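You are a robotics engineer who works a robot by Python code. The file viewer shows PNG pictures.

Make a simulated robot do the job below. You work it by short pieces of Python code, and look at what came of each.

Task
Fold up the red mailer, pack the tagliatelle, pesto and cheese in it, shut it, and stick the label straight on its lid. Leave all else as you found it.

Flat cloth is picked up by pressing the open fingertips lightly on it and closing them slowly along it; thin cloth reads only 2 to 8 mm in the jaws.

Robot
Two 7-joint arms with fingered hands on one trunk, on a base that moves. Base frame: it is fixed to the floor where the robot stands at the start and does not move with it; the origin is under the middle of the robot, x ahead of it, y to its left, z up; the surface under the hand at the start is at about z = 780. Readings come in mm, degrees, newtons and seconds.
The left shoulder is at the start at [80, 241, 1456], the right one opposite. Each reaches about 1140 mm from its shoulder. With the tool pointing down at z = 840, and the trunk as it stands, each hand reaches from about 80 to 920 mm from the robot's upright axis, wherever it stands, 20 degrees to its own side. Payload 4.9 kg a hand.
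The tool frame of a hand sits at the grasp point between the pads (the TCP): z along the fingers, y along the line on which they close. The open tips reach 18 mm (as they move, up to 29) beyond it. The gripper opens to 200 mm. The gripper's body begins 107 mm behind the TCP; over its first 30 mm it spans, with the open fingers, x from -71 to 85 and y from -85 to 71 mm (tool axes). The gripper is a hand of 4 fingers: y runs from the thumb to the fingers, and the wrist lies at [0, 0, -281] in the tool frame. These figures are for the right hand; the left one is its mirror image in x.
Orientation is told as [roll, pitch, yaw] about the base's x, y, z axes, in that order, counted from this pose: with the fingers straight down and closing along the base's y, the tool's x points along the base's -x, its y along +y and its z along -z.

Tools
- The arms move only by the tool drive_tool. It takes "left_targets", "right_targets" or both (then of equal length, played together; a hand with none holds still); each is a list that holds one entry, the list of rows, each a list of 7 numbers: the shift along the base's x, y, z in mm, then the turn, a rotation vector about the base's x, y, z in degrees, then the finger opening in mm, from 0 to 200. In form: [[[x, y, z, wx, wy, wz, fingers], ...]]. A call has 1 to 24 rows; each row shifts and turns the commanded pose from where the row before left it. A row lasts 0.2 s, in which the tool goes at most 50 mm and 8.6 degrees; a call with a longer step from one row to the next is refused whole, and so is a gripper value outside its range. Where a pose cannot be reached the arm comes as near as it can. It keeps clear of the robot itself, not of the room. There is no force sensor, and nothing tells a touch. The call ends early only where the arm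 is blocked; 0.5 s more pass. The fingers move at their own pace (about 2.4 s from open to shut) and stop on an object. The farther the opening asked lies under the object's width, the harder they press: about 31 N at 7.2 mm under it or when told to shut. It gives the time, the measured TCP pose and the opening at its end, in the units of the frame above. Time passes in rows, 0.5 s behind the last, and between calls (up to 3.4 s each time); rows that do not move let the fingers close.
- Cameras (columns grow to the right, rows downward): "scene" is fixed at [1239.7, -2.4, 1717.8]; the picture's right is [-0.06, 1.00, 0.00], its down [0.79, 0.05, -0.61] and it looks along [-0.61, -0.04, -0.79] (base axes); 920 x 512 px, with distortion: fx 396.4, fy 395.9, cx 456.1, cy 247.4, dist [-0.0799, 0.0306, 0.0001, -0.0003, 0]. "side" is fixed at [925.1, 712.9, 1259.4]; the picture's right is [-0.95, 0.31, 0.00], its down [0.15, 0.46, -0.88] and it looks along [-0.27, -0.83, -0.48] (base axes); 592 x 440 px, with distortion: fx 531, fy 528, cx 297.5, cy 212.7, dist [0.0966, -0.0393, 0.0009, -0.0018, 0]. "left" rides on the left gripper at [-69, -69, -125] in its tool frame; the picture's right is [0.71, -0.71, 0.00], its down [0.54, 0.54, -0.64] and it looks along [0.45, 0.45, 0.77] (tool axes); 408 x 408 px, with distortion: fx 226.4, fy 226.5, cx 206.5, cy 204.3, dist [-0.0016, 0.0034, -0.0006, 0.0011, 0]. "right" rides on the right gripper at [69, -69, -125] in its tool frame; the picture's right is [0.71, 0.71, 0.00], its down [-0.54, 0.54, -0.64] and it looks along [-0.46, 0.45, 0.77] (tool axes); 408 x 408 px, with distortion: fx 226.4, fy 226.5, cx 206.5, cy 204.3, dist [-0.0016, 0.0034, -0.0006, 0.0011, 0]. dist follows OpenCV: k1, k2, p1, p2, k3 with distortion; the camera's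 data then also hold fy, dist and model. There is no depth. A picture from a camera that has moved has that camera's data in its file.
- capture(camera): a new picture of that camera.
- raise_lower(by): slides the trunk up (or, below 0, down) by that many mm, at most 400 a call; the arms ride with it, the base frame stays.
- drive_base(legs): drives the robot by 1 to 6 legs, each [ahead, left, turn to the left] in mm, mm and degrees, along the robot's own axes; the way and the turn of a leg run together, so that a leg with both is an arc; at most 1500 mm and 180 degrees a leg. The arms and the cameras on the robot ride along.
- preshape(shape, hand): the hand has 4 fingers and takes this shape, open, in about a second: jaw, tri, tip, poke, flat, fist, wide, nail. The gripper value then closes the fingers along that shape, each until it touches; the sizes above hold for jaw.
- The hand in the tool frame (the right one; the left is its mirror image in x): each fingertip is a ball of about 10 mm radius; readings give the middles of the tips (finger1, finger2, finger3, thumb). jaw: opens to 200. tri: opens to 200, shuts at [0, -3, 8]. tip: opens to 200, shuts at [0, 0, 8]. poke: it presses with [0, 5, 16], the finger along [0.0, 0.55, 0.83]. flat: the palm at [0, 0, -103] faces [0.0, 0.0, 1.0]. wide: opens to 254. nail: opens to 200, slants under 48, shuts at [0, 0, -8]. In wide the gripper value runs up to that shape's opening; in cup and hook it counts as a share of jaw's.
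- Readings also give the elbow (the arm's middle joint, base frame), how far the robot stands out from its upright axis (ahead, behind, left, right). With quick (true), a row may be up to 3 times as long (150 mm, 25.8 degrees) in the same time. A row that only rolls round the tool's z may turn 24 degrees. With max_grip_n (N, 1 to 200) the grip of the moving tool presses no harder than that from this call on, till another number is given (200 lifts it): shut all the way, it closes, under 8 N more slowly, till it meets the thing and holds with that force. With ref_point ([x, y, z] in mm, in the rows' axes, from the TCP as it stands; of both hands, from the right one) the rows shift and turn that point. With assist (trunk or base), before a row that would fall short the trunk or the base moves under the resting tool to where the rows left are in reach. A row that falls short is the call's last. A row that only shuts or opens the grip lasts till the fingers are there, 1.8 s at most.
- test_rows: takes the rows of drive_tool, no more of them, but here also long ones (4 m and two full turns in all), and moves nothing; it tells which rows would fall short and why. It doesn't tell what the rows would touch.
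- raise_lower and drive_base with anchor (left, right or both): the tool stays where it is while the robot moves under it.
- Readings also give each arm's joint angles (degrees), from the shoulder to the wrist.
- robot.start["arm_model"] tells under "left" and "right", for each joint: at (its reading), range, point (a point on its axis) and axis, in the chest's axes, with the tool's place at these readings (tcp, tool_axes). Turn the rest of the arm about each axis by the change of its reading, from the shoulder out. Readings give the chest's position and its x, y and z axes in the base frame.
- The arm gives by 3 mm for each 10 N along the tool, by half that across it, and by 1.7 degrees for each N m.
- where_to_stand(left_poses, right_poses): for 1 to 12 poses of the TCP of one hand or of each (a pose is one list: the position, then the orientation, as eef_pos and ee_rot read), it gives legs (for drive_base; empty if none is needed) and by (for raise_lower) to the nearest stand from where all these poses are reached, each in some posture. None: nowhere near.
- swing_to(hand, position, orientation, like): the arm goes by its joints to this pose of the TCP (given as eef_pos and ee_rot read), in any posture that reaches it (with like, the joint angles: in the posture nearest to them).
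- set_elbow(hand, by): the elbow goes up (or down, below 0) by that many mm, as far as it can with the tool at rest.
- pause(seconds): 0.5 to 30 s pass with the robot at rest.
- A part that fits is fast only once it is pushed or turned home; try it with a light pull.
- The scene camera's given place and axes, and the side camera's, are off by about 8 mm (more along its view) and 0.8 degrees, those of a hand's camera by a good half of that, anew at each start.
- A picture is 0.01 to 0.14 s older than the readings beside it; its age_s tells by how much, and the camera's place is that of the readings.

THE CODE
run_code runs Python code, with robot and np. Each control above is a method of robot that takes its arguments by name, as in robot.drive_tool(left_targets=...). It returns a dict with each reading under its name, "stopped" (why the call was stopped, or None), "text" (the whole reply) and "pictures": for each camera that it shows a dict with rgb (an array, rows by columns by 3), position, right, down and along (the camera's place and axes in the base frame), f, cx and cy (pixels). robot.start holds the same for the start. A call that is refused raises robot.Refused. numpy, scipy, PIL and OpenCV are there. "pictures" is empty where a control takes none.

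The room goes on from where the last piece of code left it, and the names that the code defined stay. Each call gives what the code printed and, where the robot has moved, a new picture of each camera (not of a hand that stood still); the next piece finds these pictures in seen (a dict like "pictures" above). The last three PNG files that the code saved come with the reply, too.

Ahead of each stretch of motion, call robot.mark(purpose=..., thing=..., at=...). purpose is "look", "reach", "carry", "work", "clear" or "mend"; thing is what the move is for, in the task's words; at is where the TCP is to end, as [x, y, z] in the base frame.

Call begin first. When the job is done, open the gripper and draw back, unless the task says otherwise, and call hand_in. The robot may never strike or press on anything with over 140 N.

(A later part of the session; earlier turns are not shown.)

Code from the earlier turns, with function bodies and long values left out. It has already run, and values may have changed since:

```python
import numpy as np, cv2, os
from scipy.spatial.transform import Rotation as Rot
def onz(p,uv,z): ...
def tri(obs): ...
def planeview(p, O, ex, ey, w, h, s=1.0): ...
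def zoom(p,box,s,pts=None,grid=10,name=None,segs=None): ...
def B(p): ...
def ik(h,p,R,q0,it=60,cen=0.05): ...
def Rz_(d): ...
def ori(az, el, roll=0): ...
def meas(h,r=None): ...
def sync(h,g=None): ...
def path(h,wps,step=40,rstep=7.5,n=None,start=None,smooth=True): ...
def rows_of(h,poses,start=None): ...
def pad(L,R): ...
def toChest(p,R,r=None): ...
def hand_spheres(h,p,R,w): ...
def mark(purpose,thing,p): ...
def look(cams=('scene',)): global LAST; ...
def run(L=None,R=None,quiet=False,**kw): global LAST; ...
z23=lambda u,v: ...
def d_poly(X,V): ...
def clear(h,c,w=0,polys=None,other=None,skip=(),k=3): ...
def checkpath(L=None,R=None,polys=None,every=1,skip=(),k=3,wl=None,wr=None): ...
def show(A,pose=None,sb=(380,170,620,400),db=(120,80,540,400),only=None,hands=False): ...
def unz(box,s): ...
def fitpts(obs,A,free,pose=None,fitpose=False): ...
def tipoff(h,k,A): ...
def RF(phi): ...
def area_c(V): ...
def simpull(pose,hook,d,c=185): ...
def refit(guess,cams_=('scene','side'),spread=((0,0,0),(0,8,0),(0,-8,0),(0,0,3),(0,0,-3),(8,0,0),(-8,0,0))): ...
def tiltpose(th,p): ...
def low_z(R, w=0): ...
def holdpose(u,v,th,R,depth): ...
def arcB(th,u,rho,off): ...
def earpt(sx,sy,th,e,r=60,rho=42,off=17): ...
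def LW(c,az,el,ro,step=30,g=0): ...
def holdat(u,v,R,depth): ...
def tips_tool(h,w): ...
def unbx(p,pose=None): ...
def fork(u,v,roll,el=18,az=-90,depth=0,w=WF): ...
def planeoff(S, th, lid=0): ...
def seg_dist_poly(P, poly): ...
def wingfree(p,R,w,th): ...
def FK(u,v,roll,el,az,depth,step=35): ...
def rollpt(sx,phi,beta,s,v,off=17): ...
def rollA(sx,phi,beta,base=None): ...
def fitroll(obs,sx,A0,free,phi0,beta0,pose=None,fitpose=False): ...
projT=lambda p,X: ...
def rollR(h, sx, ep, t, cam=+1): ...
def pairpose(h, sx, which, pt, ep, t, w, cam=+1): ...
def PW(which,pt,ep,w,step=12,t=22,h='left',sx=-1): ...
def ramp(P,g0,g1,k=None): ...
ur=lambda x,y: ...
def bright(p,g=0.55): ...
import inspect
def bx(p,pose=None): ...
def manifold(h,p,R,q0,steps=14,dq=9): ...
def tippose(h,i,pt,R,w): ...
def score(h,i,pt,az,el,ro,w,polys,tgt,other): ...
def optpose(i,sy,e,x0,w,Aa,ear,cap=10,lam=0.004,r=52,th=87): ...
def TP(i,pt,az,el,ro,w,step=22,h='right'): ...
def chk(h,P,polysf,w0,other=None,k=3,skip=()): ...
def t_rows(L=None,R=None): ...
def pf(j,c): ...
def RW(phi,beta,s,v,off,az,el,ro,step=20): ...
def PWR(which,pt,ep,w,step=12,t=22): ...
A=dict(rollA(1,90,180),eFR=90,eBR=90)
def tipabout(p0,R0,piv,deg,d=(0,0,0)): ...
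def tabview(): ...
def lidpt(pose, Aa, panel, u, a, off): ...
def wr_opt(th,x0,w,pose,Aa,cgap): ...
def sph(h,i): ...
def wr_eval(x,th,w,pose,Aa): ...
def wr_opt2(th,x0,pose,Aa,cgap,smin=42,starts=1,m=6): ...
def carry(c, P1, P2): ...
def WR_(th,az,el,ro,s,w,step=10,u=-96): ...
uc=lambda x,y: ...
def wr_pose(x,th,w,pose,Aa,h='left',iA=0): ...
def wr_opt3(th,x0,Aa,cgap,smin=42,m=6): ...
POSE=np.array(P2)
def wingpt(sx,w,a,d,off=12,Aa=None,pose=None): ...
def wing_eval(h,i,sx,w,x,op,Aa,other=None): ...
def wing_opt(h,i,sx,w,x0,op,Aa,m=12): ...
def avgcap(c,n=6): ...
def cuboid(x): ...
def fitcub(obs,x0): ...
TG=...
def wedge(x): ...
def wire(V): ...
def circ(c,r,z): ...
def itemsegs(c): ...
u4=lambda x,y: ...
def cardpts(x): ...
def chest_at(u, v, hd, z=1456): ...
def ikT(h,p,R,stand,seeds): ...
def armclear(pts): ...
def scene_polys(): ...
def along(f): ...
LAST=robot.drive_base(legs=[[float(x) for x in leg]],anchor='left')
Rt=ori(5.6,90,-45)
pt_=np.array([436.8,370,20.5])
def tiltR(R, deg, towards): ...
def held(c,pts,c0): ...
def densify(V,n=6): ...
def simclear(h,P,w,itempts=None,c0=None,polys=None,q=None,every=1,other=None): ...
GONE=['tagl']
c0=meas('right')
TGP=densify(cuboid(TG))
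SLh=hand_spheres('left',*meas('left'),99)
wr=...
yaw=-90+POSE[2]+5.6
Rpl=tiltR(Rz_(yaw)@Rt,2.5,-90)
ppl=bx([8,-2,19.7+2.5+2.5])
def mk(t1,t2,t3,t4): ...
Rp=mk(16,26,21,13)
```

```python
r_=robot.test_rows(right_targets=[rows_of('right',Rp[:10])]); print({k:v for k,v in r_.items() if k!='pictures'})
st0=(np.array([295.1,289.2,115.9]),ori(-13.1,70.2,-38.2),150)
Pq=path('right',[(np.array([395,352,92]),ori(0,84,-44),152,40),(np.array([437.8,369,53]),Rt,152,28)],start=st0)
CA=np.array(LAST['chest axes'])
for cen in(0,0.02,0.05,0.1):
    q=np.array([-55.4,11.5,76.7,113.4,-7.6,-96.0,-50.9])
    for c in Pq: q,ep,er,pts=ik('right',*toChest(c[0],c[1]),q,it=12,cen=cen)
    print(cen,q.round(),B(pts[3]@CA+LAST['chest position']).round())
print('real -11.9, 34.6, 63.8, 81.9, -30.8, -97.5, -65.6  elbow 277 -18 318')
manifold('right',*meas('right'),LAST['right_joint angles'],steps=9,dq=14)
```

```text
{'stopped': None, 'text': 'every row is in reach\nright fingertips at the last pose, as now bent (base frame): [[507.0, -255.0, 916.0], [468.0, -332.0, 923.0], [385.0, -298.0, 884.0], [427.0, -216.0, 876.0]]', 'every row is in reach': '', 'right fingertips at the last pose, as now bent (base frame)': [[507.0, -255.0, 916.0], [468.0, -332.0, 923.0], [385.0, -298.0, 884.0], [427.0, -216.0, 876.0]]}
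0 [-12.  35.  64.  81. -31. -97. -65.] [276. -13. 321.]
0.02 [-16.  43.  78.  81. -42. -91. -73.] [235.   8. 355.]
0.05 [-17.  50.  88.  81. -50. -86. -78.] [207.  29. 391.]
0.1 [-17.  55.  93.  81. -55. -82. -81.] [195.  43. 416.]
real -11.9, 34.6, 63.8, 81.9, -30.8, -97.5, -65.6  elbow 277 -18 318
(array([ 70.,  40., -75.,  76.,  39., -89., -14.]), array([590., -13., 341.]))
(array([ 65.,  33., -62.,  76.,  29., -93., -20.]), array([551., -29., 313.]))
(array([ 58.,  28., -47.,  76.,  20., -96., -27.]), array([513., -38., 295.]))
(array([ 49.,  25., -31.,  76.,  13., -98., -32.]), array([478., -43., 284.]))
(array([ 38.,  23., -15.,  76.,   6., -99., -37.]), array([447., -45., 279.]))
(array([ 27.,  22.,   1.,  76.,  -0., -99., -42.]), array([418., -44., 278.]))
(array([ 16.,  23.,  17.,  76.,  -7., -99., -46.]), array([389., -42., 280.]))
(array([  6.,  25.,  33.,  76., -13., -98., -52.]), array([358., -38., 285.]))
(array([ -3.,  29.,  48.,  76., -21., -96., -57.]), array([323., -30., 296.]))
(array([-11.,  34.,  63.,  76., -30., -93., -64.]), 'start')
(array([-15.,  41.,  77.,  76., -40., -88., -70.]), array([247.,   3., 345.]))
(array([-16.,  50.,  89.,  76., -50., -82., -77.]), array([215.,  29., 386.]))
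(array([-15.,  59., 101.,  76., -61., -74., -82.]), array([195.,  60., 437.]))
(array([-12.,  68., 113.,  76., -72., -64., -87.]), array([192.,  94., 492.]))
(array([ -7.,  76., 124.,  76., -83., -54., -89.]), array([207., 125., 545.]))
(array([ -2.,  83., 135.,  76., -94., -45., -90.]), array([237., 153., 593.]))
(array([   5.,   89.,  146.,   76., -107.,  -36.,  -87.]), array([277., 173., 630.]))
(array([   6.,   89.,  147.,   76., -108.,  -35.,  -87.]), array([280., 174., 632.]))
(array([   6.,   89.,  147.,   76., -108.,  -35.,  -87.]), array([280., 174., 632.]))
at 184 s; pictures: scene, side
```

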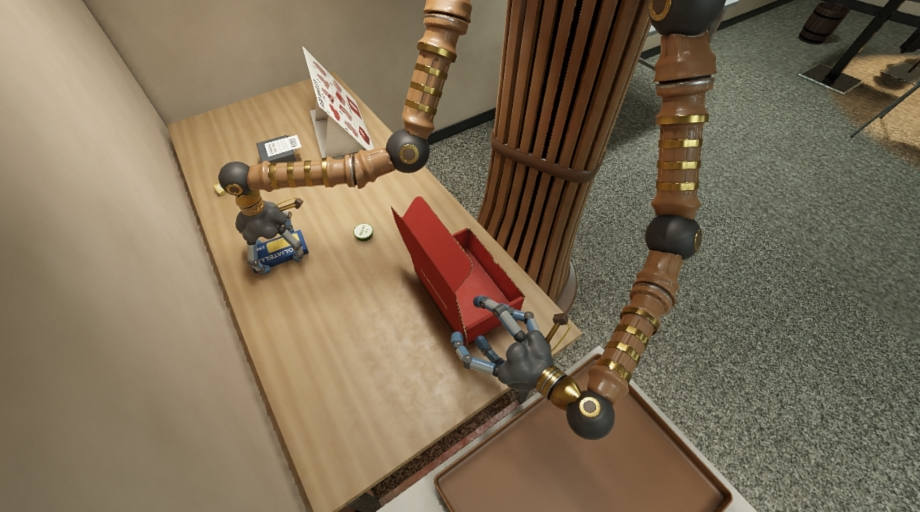

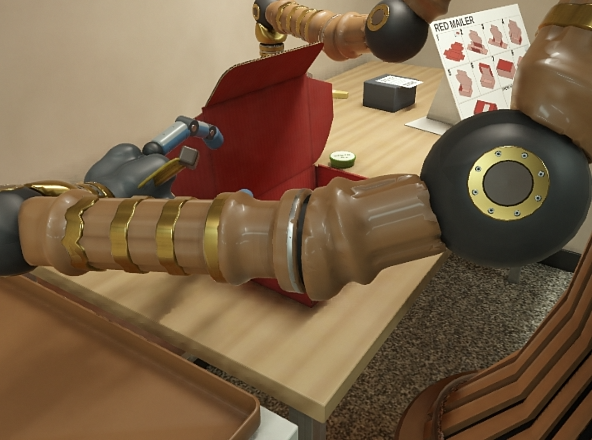

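```python
src=inspect.getsource(simclear).replace('cen=0.1','cen=0.0'); exec(src)
def mk(yaw,t1,t2,t3,t4,u=0):
    global Rpl,ppl
    Rpl=tiltR(Rz_(yaw)@Rt,2.5,-90); ppl=bx([u,-2,19.7+2.5+2.5])
    wr=[(pt_+[0,-8,32],tiltR(Rz_(0.05*yaw)@Rt,3,-90),100,22),(np.array([415,235,85]),tiltR(Rz_(0.32*yaw)@Rt,t1,-88),100,42),(np.array([355,30,124]),tiltR(Rz_(0.7*yaw)@Rt,t2,-75),100,42),(np.array([215,-36,136]),tiltR(Rz_(0.95*yaw)@Rt,t3,-50),100,40),(np.array([58+u,-26,134]),tiltR(Rz_(yaw)@Rt,t4,-42),100,36),(ppl+[4,-2,68],tiltR(Rz_(yaw)@Rt,6,-55),100,26),(ppl+[0,0,22],Rpl,100,20)]
    return path('right',wr)
for yaw in(90+POSE[2]+5.6,-90+POSE[2]+5.6):
    Rp=mk(yaw,10,17,16,11); q_=simclear('right',Rp,115,TGP,c0,other=SLh,every=2); print()
```

```text
0 [437, 366, 43] [('table', 23), ('wall', 105)] item (21, 'z') arm (73, 'wR') [-13, 33, 64, 82, -29, -95, -68] 0 [279, -27, 310]
2 [431, 324, 69] [('table', 44), ('pesto', 108)] item (40, 'z') arm (82, 'wR') [-23, 25, 68, 96, -22, -99, -78] 0 [282, -87, 279]
4 [415, 236, 85] [('pesto', 43), ('table', 56)] item (50, 'z') arm (149, 'wR') [-52, 4, 81, 114, -3, -104, -74] 0 [381, -204, 230]
6 [398, 151, 102] [('pesto', 51), ('table', 69)] item (63, 'z') arm (183, 'wR') [-45, -23, 55, 128, 16, -100, -57] 0 [568, -272, 256]
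8 [375, 67, 117] [('wR', 64), ('table', 81)] item (75, 'z') arm (192, 'wR') [-39, -35, 39, 139, 15, -95, -58] 0 [633, -328, 293]
10 [336, 12, 127] [('wR', 83), ('table', 90)] item (52, 'wR') arm (205, 'wR') [-41, -41, 29, 145, 11, -92, -61] 0 [662, -341, 314]
12 [260, -28, 135] [('wR', 20), ('bR', 56)] item (32, 'wR') arm (177, 'tuck') [-49, -37, 24, 146, 7, -96, -62] 0 [646, -300, 296]
14 [182, -35, 136] [('iR', 35), ('bR', 35)] item (28, 'R') arm (130, 'tuck') [-57, -27, 25, 142, 6, -103, -65] 0 [581, -257, 260]
16 [104, -31, 135] [('bR', 17), ('R', 17)] item (16, 'bR') arm (89, 'tuck') [-62, -14, 27, 134, 3, -109, -67] 0 [487, -237, 233]
18 [48, -24, 130] [('tuck', 30), ('lid', 34)] item (21, 'bR') arm (73, 'tuck') [-64, -5, 29, 126, 0, -112, -71] 0 [413, -233, 227]
20 [21, -18, 86] [('F', 21), ('lid', 26)] item (41, 'bR') arm (36, 'tuck') [-64, 0, 29, 115, -3, -110, -73] 0 [377, -233, 228]
22 [18, -17, 47] [('tuck', 13), ('F', 17)] item (22, 'base') arm (12, 'tuck') [-64, 1, 30, 108, -3, -108, -73] 0 [367, -232, 229]

0 [437, 366, 43] [('table', 23), ('wall', 100)] item (20, 'z') arm (72, 'wR') [-13, 34, 65, 82, -30, -95, -62] 0 [275, -26, 313]
2 [431, 321, 69] [('table', 44), ('pesto', 122)] item (40, 'z') arm (73, 'wR') [-26, 29, 75, 96, -26, -98, -52] 0 [258, -80, 290]
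4 [414, 230, 86] [('pesto', 53), ('table', 56)] item (51, 'z') arm (108, 'wR') [-56, 22, 98, 115, -18, -101, -35] 0 [258, -188, 258]
6 [396, 144, 103] [('pesto', 54), ('table', 71)] item (67, 'z') arm (140, 'wR') [-76, 31, 122, 128, -18, -100, -30] 0 [197, -260, 281]
8 [373, 63, 118] [('wR', 62), ('table', 84)] item (74, 'wR') arm (170, 'tuck') [-80, 48, 135, 139, -18, -92, -31] 0 [103, -305, 353]
10 [333, 9, 128] [('wR', 41), ('table', 96)] item (55, 'wR') arm (186, 'tuck') [-80, 61, 141, 145, -17, -85, -28] 0 [41, -327, 433]
12 [256, -29, 135] [('wR', 42), ('R', 64)] item (43, 'R') arm (173, 'tuck') [-82, 74, 143, 146, -21, -77, -18] 0 [1, -357, 524]
14 [180, -35, 136] [('iR', 32), ('bR', 32)] item (28, 'R') arm (128, 'tuck') [-81, 86, 141, 141, -27, -65, -11] 0 [-22, -351, 610]
16 [102, -30, 135] [('bR', 17), ('R', 17)] item (16, 'R') arm (88, 'tuck') [-78, 95, 140, 134, -38, -52, -4] 0 [-31, -334, 681]
18 [47, -24, 130] [('tuck', 30), ('lid', 34)] item (20, 'bR') arm (72, 'tuck') [-76, 98, 140, 126, -49, -44, 6] 0 [-32, -316, 710]
20 [21, -18, 86] [('F', 21), ('lid', 26)] item (40, 'bR') arm (35, 'tuck') [-74, 95, 141, 115, -61, -40, 19] 0 [-36, -302, 680]
22 [18, -17, 47] [('tuck', 13), ('F', 17)] item (23, 'base') arm (11, 'tuck') [-73, 90, 142, 108, -67, -40, 27] 0 [-35, -291, 644]
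at 184 s; pictures: none, as the robot has not moved
```

```python
yaw=90+POSE[2]+5.6
Rp=mk(yaw,10,14,13,12); q_=simclear('right',Rp,115,TGP,c0,other=SLh,every=3)
r_=robot.test_rows(right_targets=[rows_of('right',Rp)]); print(r_['text'])
assert r_['text'].startswith('every row')
mark('carry','tagliatelle',ppl)
run(None,Rp[:-2])
C=look(['scene','side','right','left'])
show(A,POSE,sb=(360,150,560,370),db=(150,10,450,310),hands=True)
```

```text
0 [437, 366, 43] [('table', 23), ('wall', 105)] item (21, 'z') arm (73, 'wR') [-13, 33, 64, 82, -29, -95, -68] 0 [279, -27, 310]
3 [424, 279, 77] [('table', 50), ('pesto', 70)] item (45, 'z') arm (105, 'wR') [-34, 18, 73, 105, -15, -102, -80] 0 [305, -144, 253]
6 [398, 151, 102] [('pesto', 53), ('table', 70)] item (64, 'z') arm (183, 'cardface') [-46, -23, 56, 127, 16, -102, -58] 0 [564, -268, 254]
9 [359, 36, 123] [('wR', 71), ('table', 89)] item (62, 'wR') arm (196, 'wR') [-41, -38, 35, 142, 15, -96, -60] 0 [646, -330, 301]
12 [260, -28, 135] [('wR', 19), ('bR', 56)] item (31, 'wR') arm (166, 'tuck') [-52, -35, 27, 145, 10, -100, -62] 0 [637, -284, 289]
15 [142, -33, 136] [('bR', 34), ('R', 34)] item (22, 'R') arm (103, 'tuck') [-64, -20, 30, 137, 6, -108, -65] 0 [531, -234, 243]
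18 [48, -24, 130] [('tuck', 32), ('lid', 34)] item (21, 'bR') arm (74, 'tuck') [-68, -6, 32, 126, 0, -111, -70] 0 [419, -230, 227]
21 [19, -17, 67] [('F', 19), ('lid', 23)] item (39, 'base') arm (22, 'tuck') [-68, 0, 33, 112, -3, -109, -73] 0 [371, -233, 229]
22 [18, -17, 47] [('tuck', 13), ('F', 17)] item (22, 'base') arm (12, 'tuck') [-68, 1, 33, 108, -3, -108, -73] 0 [366, -233, 229]
every row is in reach
right fingertips at the last pose, as now bent (base frame): [[613.0, 15.0, 815.0], [684.0, 64.0, 815.0], [743.0, -14.0, 820.0], [667.0, -67.0, 819.0]]
left pos [-149.6   58.5  164.8] err [ 0.9 -0.6  0.3] roterr [0.1 0.2 0.1] azelroll [ 84.2  14.4 -83.5] w 98.6 q [47.6, 33.4, -61.6, 66.1, 103.1, -101.4, -15.6] elbow [-263. -349.  314.]
   tips [[-125.7, 53.8, 220.1], [-146.5, 118.5, 169.3], [-156.9, 64.4, 105.1], [-137.6, -0.3, 156.6]]
right pos [ 19.  -19.   85.9] err [-2.4 -0.6 -0.4] roterr [0.  0.  0.4] azelroll [-33.3  84.5 -99.4] w 114.8 q [-54.5, -0.5, 19.0, 115.6, -2.6, -110.0, -72.7] elbow [ 381. -237.  229.]
   tips [[61.1, -67.5, 71.7], [-26.8, -63.8, 77.5], [-25.0, 32.5, 84.1], [69.5, 28.5, 79.2]]
t 189.4 stopped None chest z 1456.7 {"right joints allow a turn about the tool's z of": [240.0, -90.0]}
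at 189 s; pictures: scene, right, side, a.png, b.png, c.png
```

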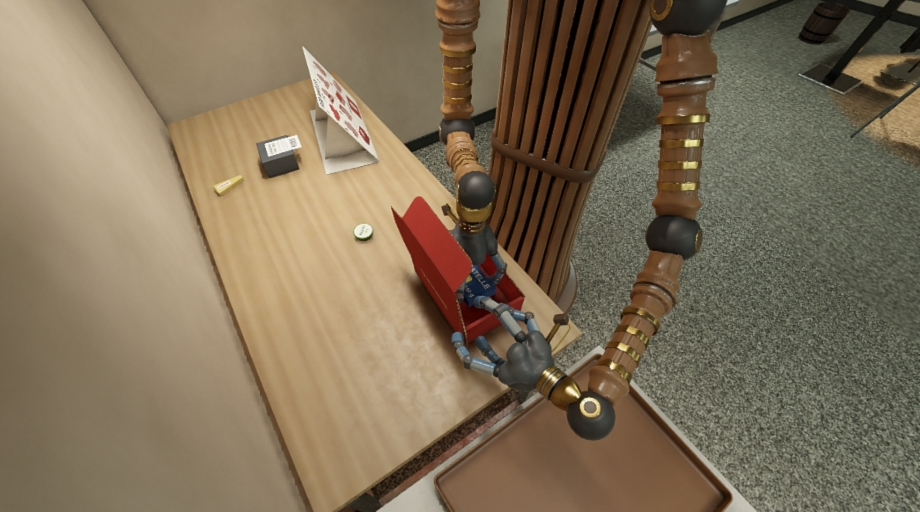

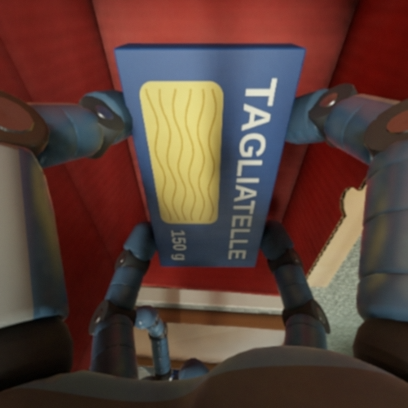

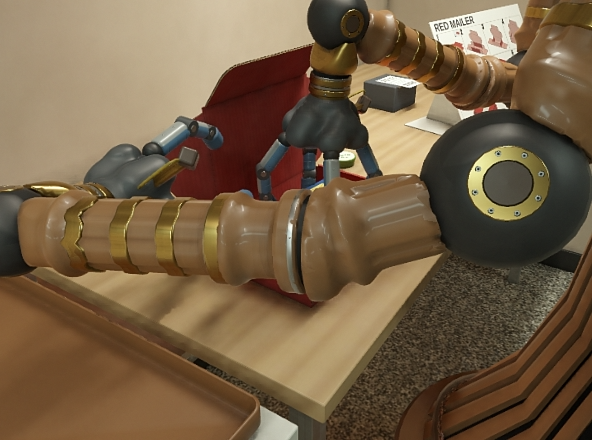

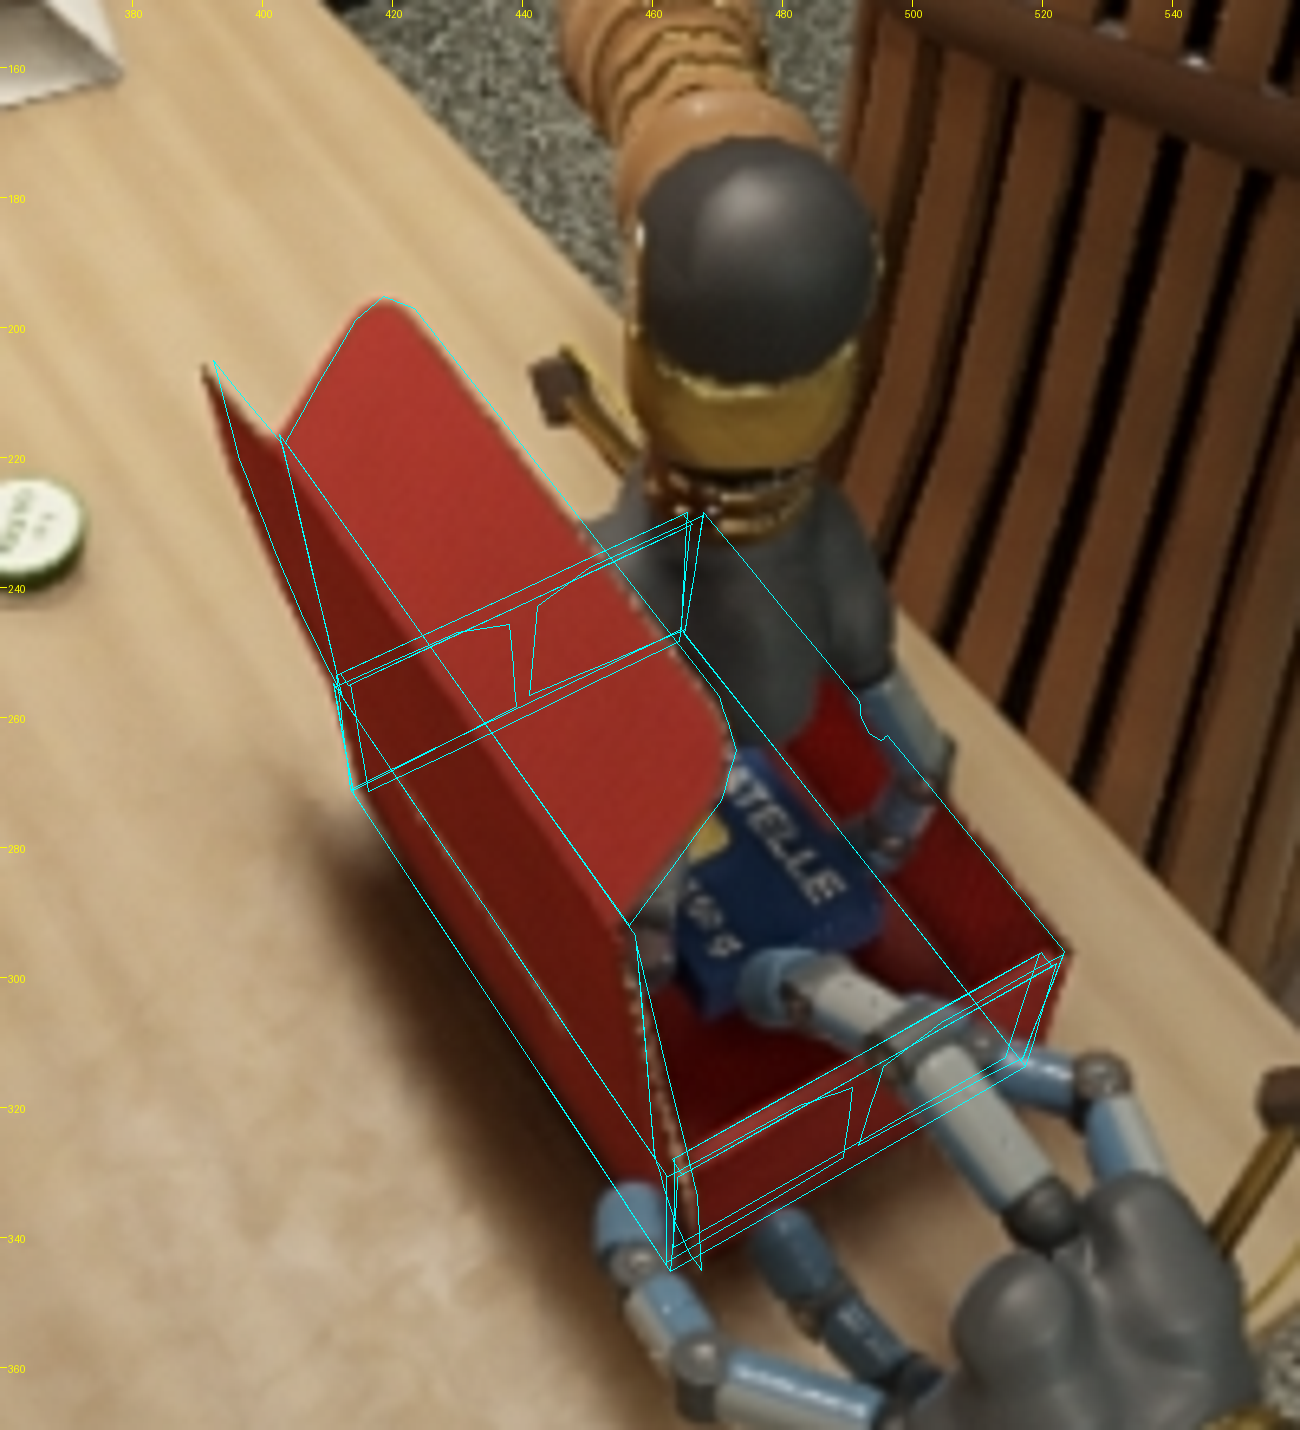

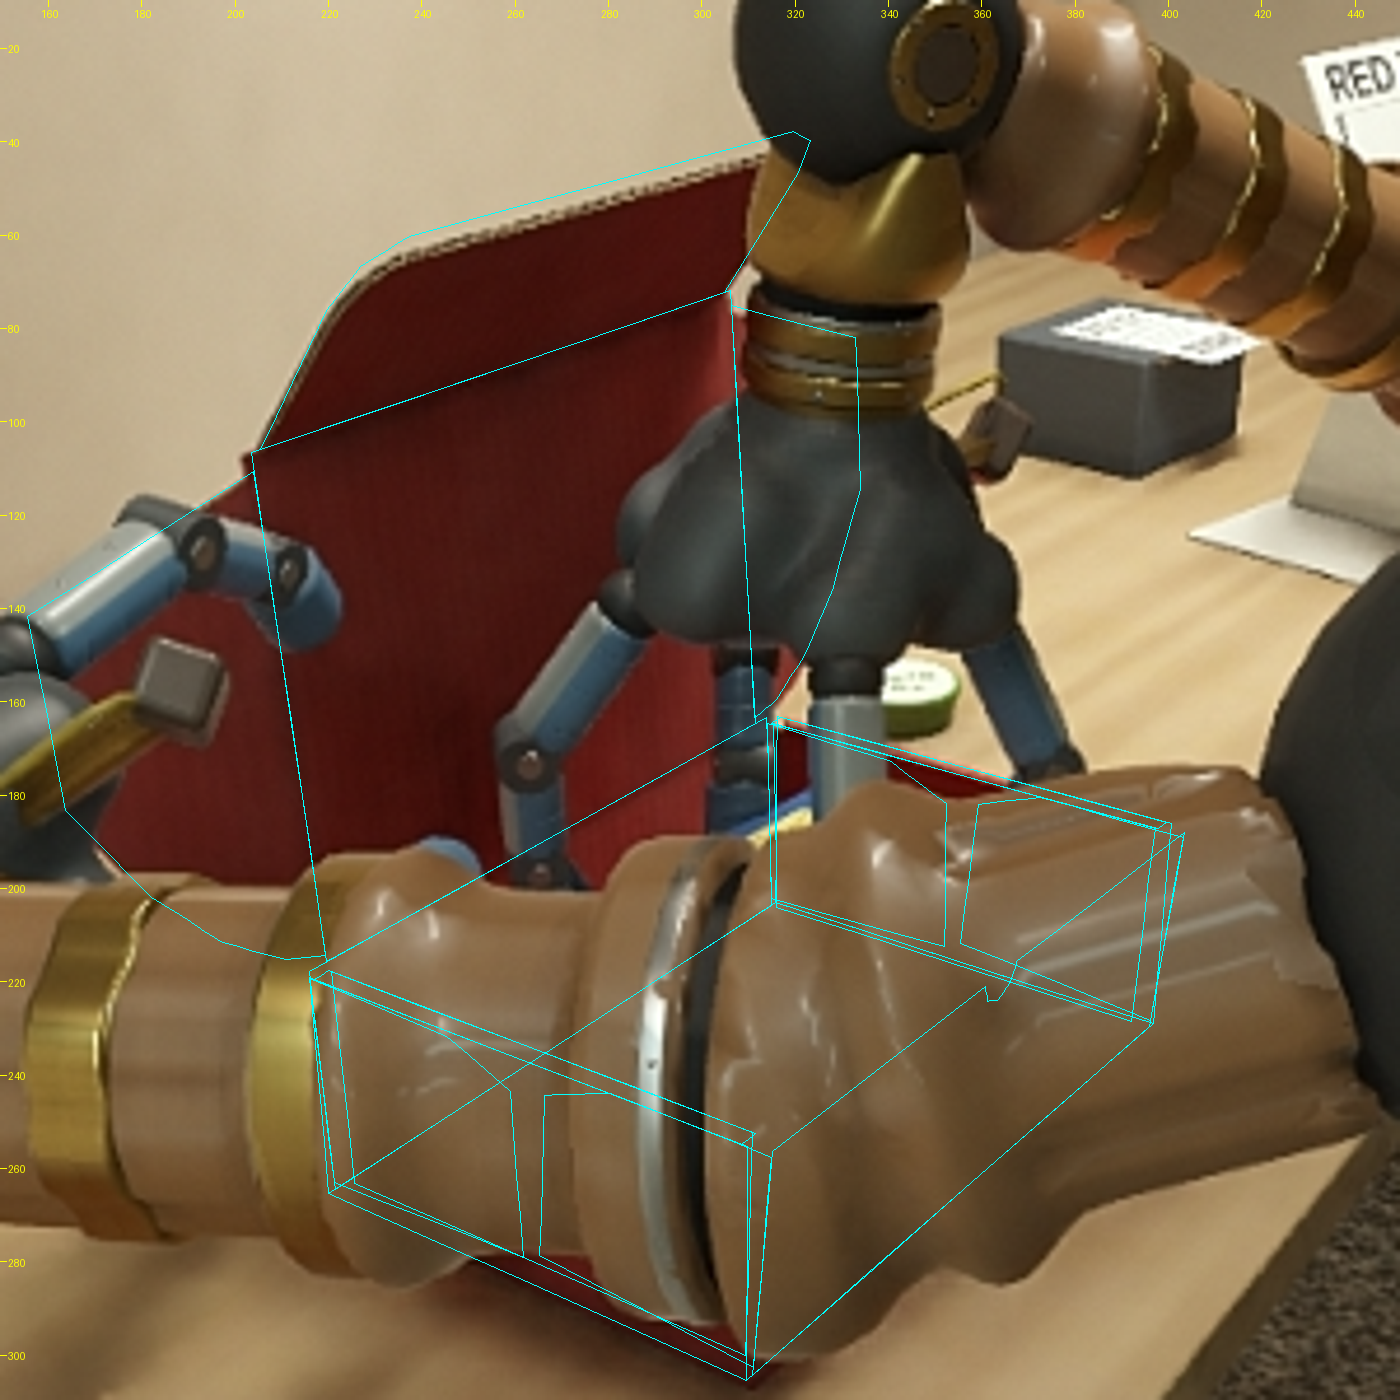

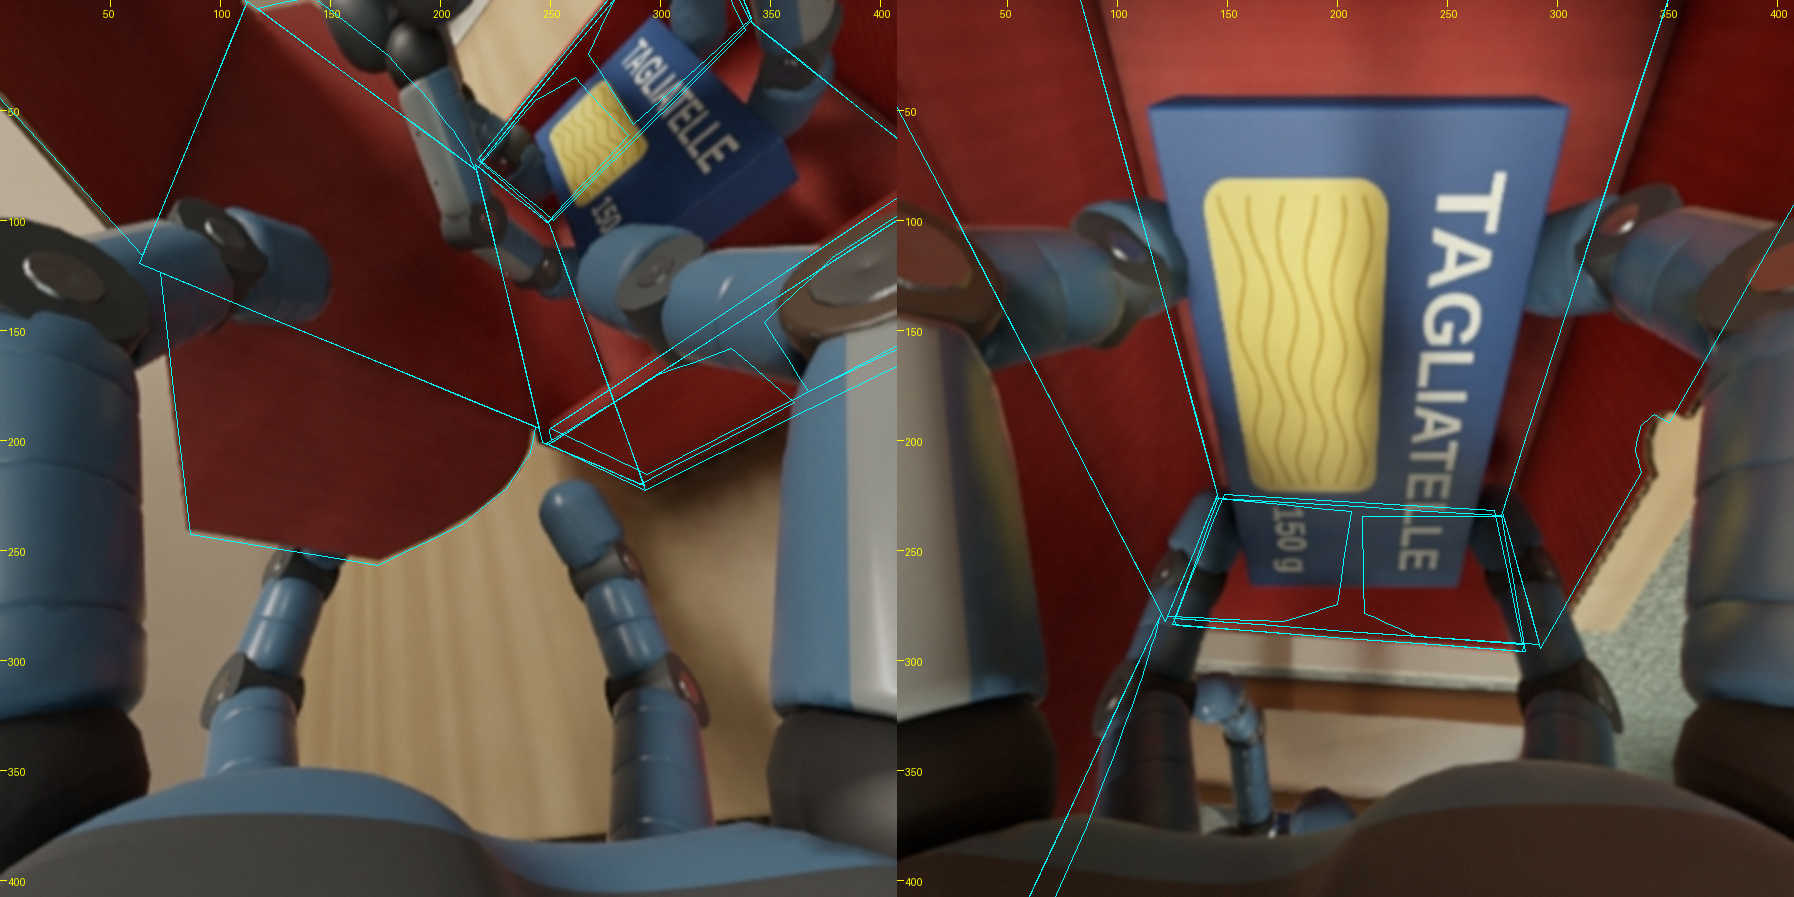

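```python
import inspect
np.set_printoptions(precision=2, suppress=True, linewidth=160)
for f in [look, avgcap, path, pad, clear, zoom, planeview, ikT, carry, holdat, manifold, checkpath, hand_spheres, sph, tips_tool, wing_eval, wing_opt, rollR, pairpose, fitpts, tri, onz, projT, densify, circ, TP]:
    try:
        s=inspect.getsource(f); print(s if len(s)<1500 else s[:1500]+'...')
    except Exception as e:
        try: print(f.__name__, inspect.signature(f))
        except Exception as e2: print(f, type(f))
```

```text
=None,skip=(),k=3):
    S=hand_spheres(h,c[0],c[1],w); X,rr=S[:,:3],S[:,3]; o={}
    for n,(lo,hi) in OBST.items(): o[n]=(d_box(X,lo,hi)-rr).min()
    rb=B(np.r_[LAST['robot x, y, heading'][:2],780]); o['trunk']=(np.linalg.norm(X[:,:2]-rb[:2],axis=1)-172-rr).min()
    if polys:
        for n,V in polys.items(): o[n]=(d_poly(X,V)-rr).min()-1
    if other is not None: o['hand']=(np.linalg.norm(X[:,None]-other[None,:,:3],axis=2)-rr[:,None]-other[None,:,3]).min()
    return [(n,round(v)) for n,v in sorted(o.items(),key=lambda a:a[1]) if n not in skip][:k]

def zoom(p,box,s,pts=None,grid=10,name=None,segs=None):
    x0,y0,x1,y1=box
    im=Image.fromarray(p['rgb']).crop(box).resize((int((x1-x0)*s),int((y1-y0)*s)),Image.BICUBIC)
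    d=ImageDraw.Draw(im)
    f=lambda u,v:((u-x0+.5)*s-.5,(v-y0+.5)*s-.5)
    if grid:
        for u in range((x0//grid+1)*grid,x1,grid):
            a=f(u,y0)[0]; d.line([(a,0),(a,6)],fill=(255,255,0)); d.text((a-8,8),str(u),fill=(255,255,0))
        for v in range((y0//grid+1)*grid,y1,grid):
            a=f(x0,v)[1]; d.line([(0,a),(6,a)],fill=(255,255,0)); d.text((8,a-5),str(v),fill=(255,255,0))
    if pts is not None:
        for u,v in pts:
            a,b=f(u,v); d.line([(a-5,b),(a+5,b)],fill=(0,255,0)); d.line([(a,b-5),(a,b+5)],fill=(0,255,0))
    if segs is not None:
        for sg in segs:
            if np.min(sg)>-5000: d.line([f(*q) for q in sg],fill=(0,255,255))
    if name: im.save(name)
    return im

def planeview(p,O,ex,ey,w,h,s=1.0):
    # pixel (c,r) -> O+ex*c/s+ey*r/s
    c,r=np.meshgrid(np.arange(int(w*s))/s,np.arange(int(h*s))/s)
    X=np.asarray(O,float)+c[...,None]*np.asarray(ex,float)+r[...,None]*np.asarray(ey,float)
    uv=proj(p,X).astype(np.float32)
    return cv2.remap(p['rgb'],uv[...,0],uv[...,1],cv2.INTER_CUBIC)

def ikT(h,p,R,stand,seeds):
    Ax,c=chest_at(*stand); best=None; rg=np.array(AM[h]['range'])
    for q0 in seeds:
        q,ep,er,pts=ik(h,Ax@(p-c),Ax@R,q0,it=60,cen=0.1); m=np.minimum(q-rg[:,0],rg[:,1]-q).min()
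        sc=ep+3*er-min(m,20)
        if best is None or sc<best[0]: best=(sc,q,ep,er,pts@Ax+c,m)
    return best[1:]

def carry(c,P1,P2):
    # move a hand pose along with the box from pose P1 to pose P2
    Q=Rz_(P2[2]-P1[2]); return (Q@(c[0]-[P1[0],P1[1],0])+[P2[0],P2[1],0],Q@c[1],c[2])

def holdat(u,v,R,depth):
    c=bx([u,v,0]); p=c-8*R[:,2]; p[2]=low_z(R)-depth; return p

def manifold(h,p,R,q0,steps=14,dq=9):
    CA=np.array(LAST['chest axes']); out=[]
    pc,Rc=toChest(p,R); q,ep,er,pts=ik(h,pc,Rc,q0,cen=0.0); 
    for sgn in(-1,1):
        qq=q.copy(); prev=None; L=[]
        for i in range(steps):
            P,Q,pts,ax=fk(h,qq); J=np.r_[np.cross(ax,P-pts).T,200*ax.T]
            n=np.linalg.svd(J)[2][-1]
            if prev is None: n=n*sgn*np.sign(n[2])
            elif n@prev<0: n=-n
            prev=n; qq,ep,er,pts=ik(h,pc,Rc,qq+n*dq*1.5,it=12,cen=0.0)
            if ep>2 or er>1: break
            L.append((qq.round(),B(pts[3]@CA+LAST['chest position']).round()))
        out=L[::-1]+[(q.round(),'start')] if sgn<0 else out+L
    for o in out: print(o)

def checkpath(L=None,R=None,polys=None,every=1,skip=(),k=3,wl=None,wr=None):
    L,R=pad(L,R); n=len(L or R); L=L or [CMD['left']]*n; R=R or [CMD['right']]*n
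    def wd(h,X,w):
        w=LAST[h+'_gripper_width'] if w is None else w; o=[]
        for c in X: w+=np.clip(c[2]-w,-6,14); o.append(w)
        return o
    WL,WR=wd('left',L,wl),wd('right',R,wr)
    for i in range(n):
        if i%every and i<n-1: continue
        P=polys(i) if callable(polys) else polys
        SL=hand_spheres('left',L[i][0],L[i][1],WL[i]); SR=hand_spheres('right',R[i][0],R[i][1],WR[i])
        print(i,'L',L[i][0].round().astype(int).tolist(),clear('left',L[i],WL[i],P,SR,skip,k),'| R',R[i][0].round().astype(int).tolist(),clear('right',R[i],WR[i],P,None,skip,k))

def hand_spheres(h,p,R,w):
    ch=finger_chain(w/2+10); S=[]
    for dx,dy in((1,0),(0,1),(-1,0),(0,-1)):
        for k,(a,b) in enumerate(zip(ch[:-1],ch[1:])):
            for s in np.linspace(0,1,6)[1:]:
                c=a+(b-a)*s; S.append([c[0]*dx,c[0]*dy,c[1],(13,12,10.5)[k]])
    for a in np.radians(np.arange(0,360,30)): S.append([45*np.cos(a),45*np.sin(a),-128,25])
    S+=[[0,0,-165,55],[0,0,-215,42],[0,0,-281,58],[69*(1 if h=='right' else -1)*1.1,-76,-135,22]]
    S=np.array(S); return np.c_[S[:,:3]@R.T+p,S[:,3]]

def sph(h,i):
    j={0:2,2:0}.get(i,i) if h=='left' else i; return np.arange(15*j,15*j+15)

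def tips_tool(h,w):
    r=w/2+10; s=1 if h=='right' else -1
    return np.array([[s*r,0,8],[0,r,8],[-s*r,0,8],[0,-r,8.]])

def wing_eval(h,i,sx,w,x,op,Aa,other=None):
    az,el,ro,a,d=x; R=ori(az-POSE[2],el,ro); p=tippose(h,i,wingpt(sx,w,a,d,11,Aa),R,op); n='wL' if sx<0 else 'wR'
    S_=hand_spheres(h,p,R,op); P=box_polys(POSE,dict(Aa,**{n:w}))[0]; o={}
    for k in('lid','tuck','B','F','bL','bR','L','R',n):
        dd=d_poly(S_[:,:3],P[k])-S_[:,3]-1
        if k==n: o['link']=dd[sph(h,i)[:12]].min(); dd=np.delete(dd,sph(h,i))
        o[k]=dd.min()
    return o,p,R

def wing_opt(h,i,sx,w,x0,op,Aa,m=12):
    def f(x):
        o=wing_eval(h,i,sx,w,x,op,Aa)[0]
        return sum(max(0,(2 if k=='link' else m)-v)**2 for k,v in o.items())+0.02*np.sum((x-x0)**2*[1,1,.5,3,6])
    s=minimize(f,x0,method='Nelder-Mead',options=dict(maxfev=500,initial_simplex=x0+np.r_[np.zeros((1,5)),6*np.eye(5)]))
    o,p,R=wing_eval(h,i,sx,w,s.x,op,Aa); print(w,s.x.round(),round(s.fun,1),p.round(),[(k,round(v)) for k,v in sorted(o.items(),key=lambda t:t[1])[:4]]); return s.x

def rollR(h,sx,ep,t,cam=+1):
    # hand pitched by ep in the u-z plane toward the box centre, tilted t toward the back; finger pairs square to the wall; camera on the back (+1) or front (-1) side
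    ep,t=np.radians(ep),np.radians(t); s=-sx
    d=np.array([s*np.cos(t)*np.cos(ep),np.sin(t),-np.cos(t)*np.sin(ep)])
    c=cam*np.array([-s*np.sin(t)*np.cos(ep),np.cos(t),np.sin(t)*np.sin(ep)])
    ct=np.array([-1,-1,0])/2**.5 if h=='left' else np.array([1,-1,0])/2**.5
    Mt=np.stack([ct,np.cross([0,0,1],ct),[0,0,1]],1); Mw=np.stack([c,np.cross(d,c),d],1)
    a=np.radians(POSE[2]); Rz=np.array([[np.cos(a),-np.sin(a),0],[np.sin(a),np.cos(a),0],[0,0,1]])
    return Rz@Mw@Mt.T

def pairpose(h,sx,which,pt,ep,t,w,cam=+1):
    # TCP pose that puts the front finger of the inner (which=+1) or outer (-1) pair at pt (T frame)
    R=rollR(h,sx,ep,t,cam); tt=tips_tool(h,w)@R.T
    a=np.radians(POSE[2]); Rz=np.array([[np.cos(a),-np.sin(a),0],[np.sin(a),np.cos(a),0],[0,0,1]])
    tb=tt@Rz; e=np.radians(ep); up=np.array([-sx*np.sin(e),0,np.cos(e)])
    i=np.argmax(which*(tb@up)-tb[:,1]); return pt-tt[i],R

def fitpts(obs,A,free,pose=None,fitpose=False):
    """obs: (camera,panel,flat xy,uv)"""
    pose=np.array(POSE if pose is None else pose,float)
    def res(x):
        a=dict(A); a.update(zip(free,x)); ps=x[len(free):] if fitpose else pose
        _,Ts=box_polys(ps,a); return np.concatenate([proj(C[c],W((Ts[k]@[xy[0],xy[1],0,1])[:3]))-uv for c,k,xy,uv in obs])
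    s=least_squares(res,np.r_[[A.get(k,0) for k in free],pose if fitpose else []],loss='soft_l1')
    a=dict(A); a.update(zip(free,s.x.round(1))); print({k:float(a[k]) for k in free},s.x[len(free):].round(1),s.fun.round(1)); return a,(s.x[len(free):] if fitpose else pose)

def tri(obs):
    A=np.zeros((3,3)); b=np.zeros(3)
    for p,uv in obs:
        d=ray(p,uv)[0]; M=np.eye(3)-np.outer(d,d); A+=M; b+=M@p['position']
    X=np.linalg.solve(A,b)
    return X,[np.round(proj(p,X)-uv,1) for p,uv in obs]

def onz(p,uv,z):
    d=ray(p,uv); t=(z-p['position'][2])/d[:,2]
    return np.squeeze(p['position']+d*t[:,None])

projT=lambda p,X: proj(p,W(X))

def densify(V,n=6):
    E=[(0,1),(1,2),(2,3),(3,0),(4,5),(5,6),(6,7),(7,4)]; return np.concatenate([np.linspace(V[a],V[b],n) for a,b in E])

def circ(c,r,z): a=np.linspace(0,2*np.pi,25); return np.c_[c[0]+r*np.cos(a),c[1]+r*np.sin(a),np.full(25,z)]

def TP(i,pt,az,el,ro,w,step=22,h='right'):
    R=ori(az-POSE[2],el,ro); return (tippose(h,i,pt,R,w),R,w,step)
at 189 s; pictures: none, as the robot has not moved
```

```python
look(['scene','side','left','right'])
show(A,POSE,sb=(340,130,600,390),db=(150,10,450,310),hands=True)
```

```text
at 189 s; pictures: a.png, b.png, c.png
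```

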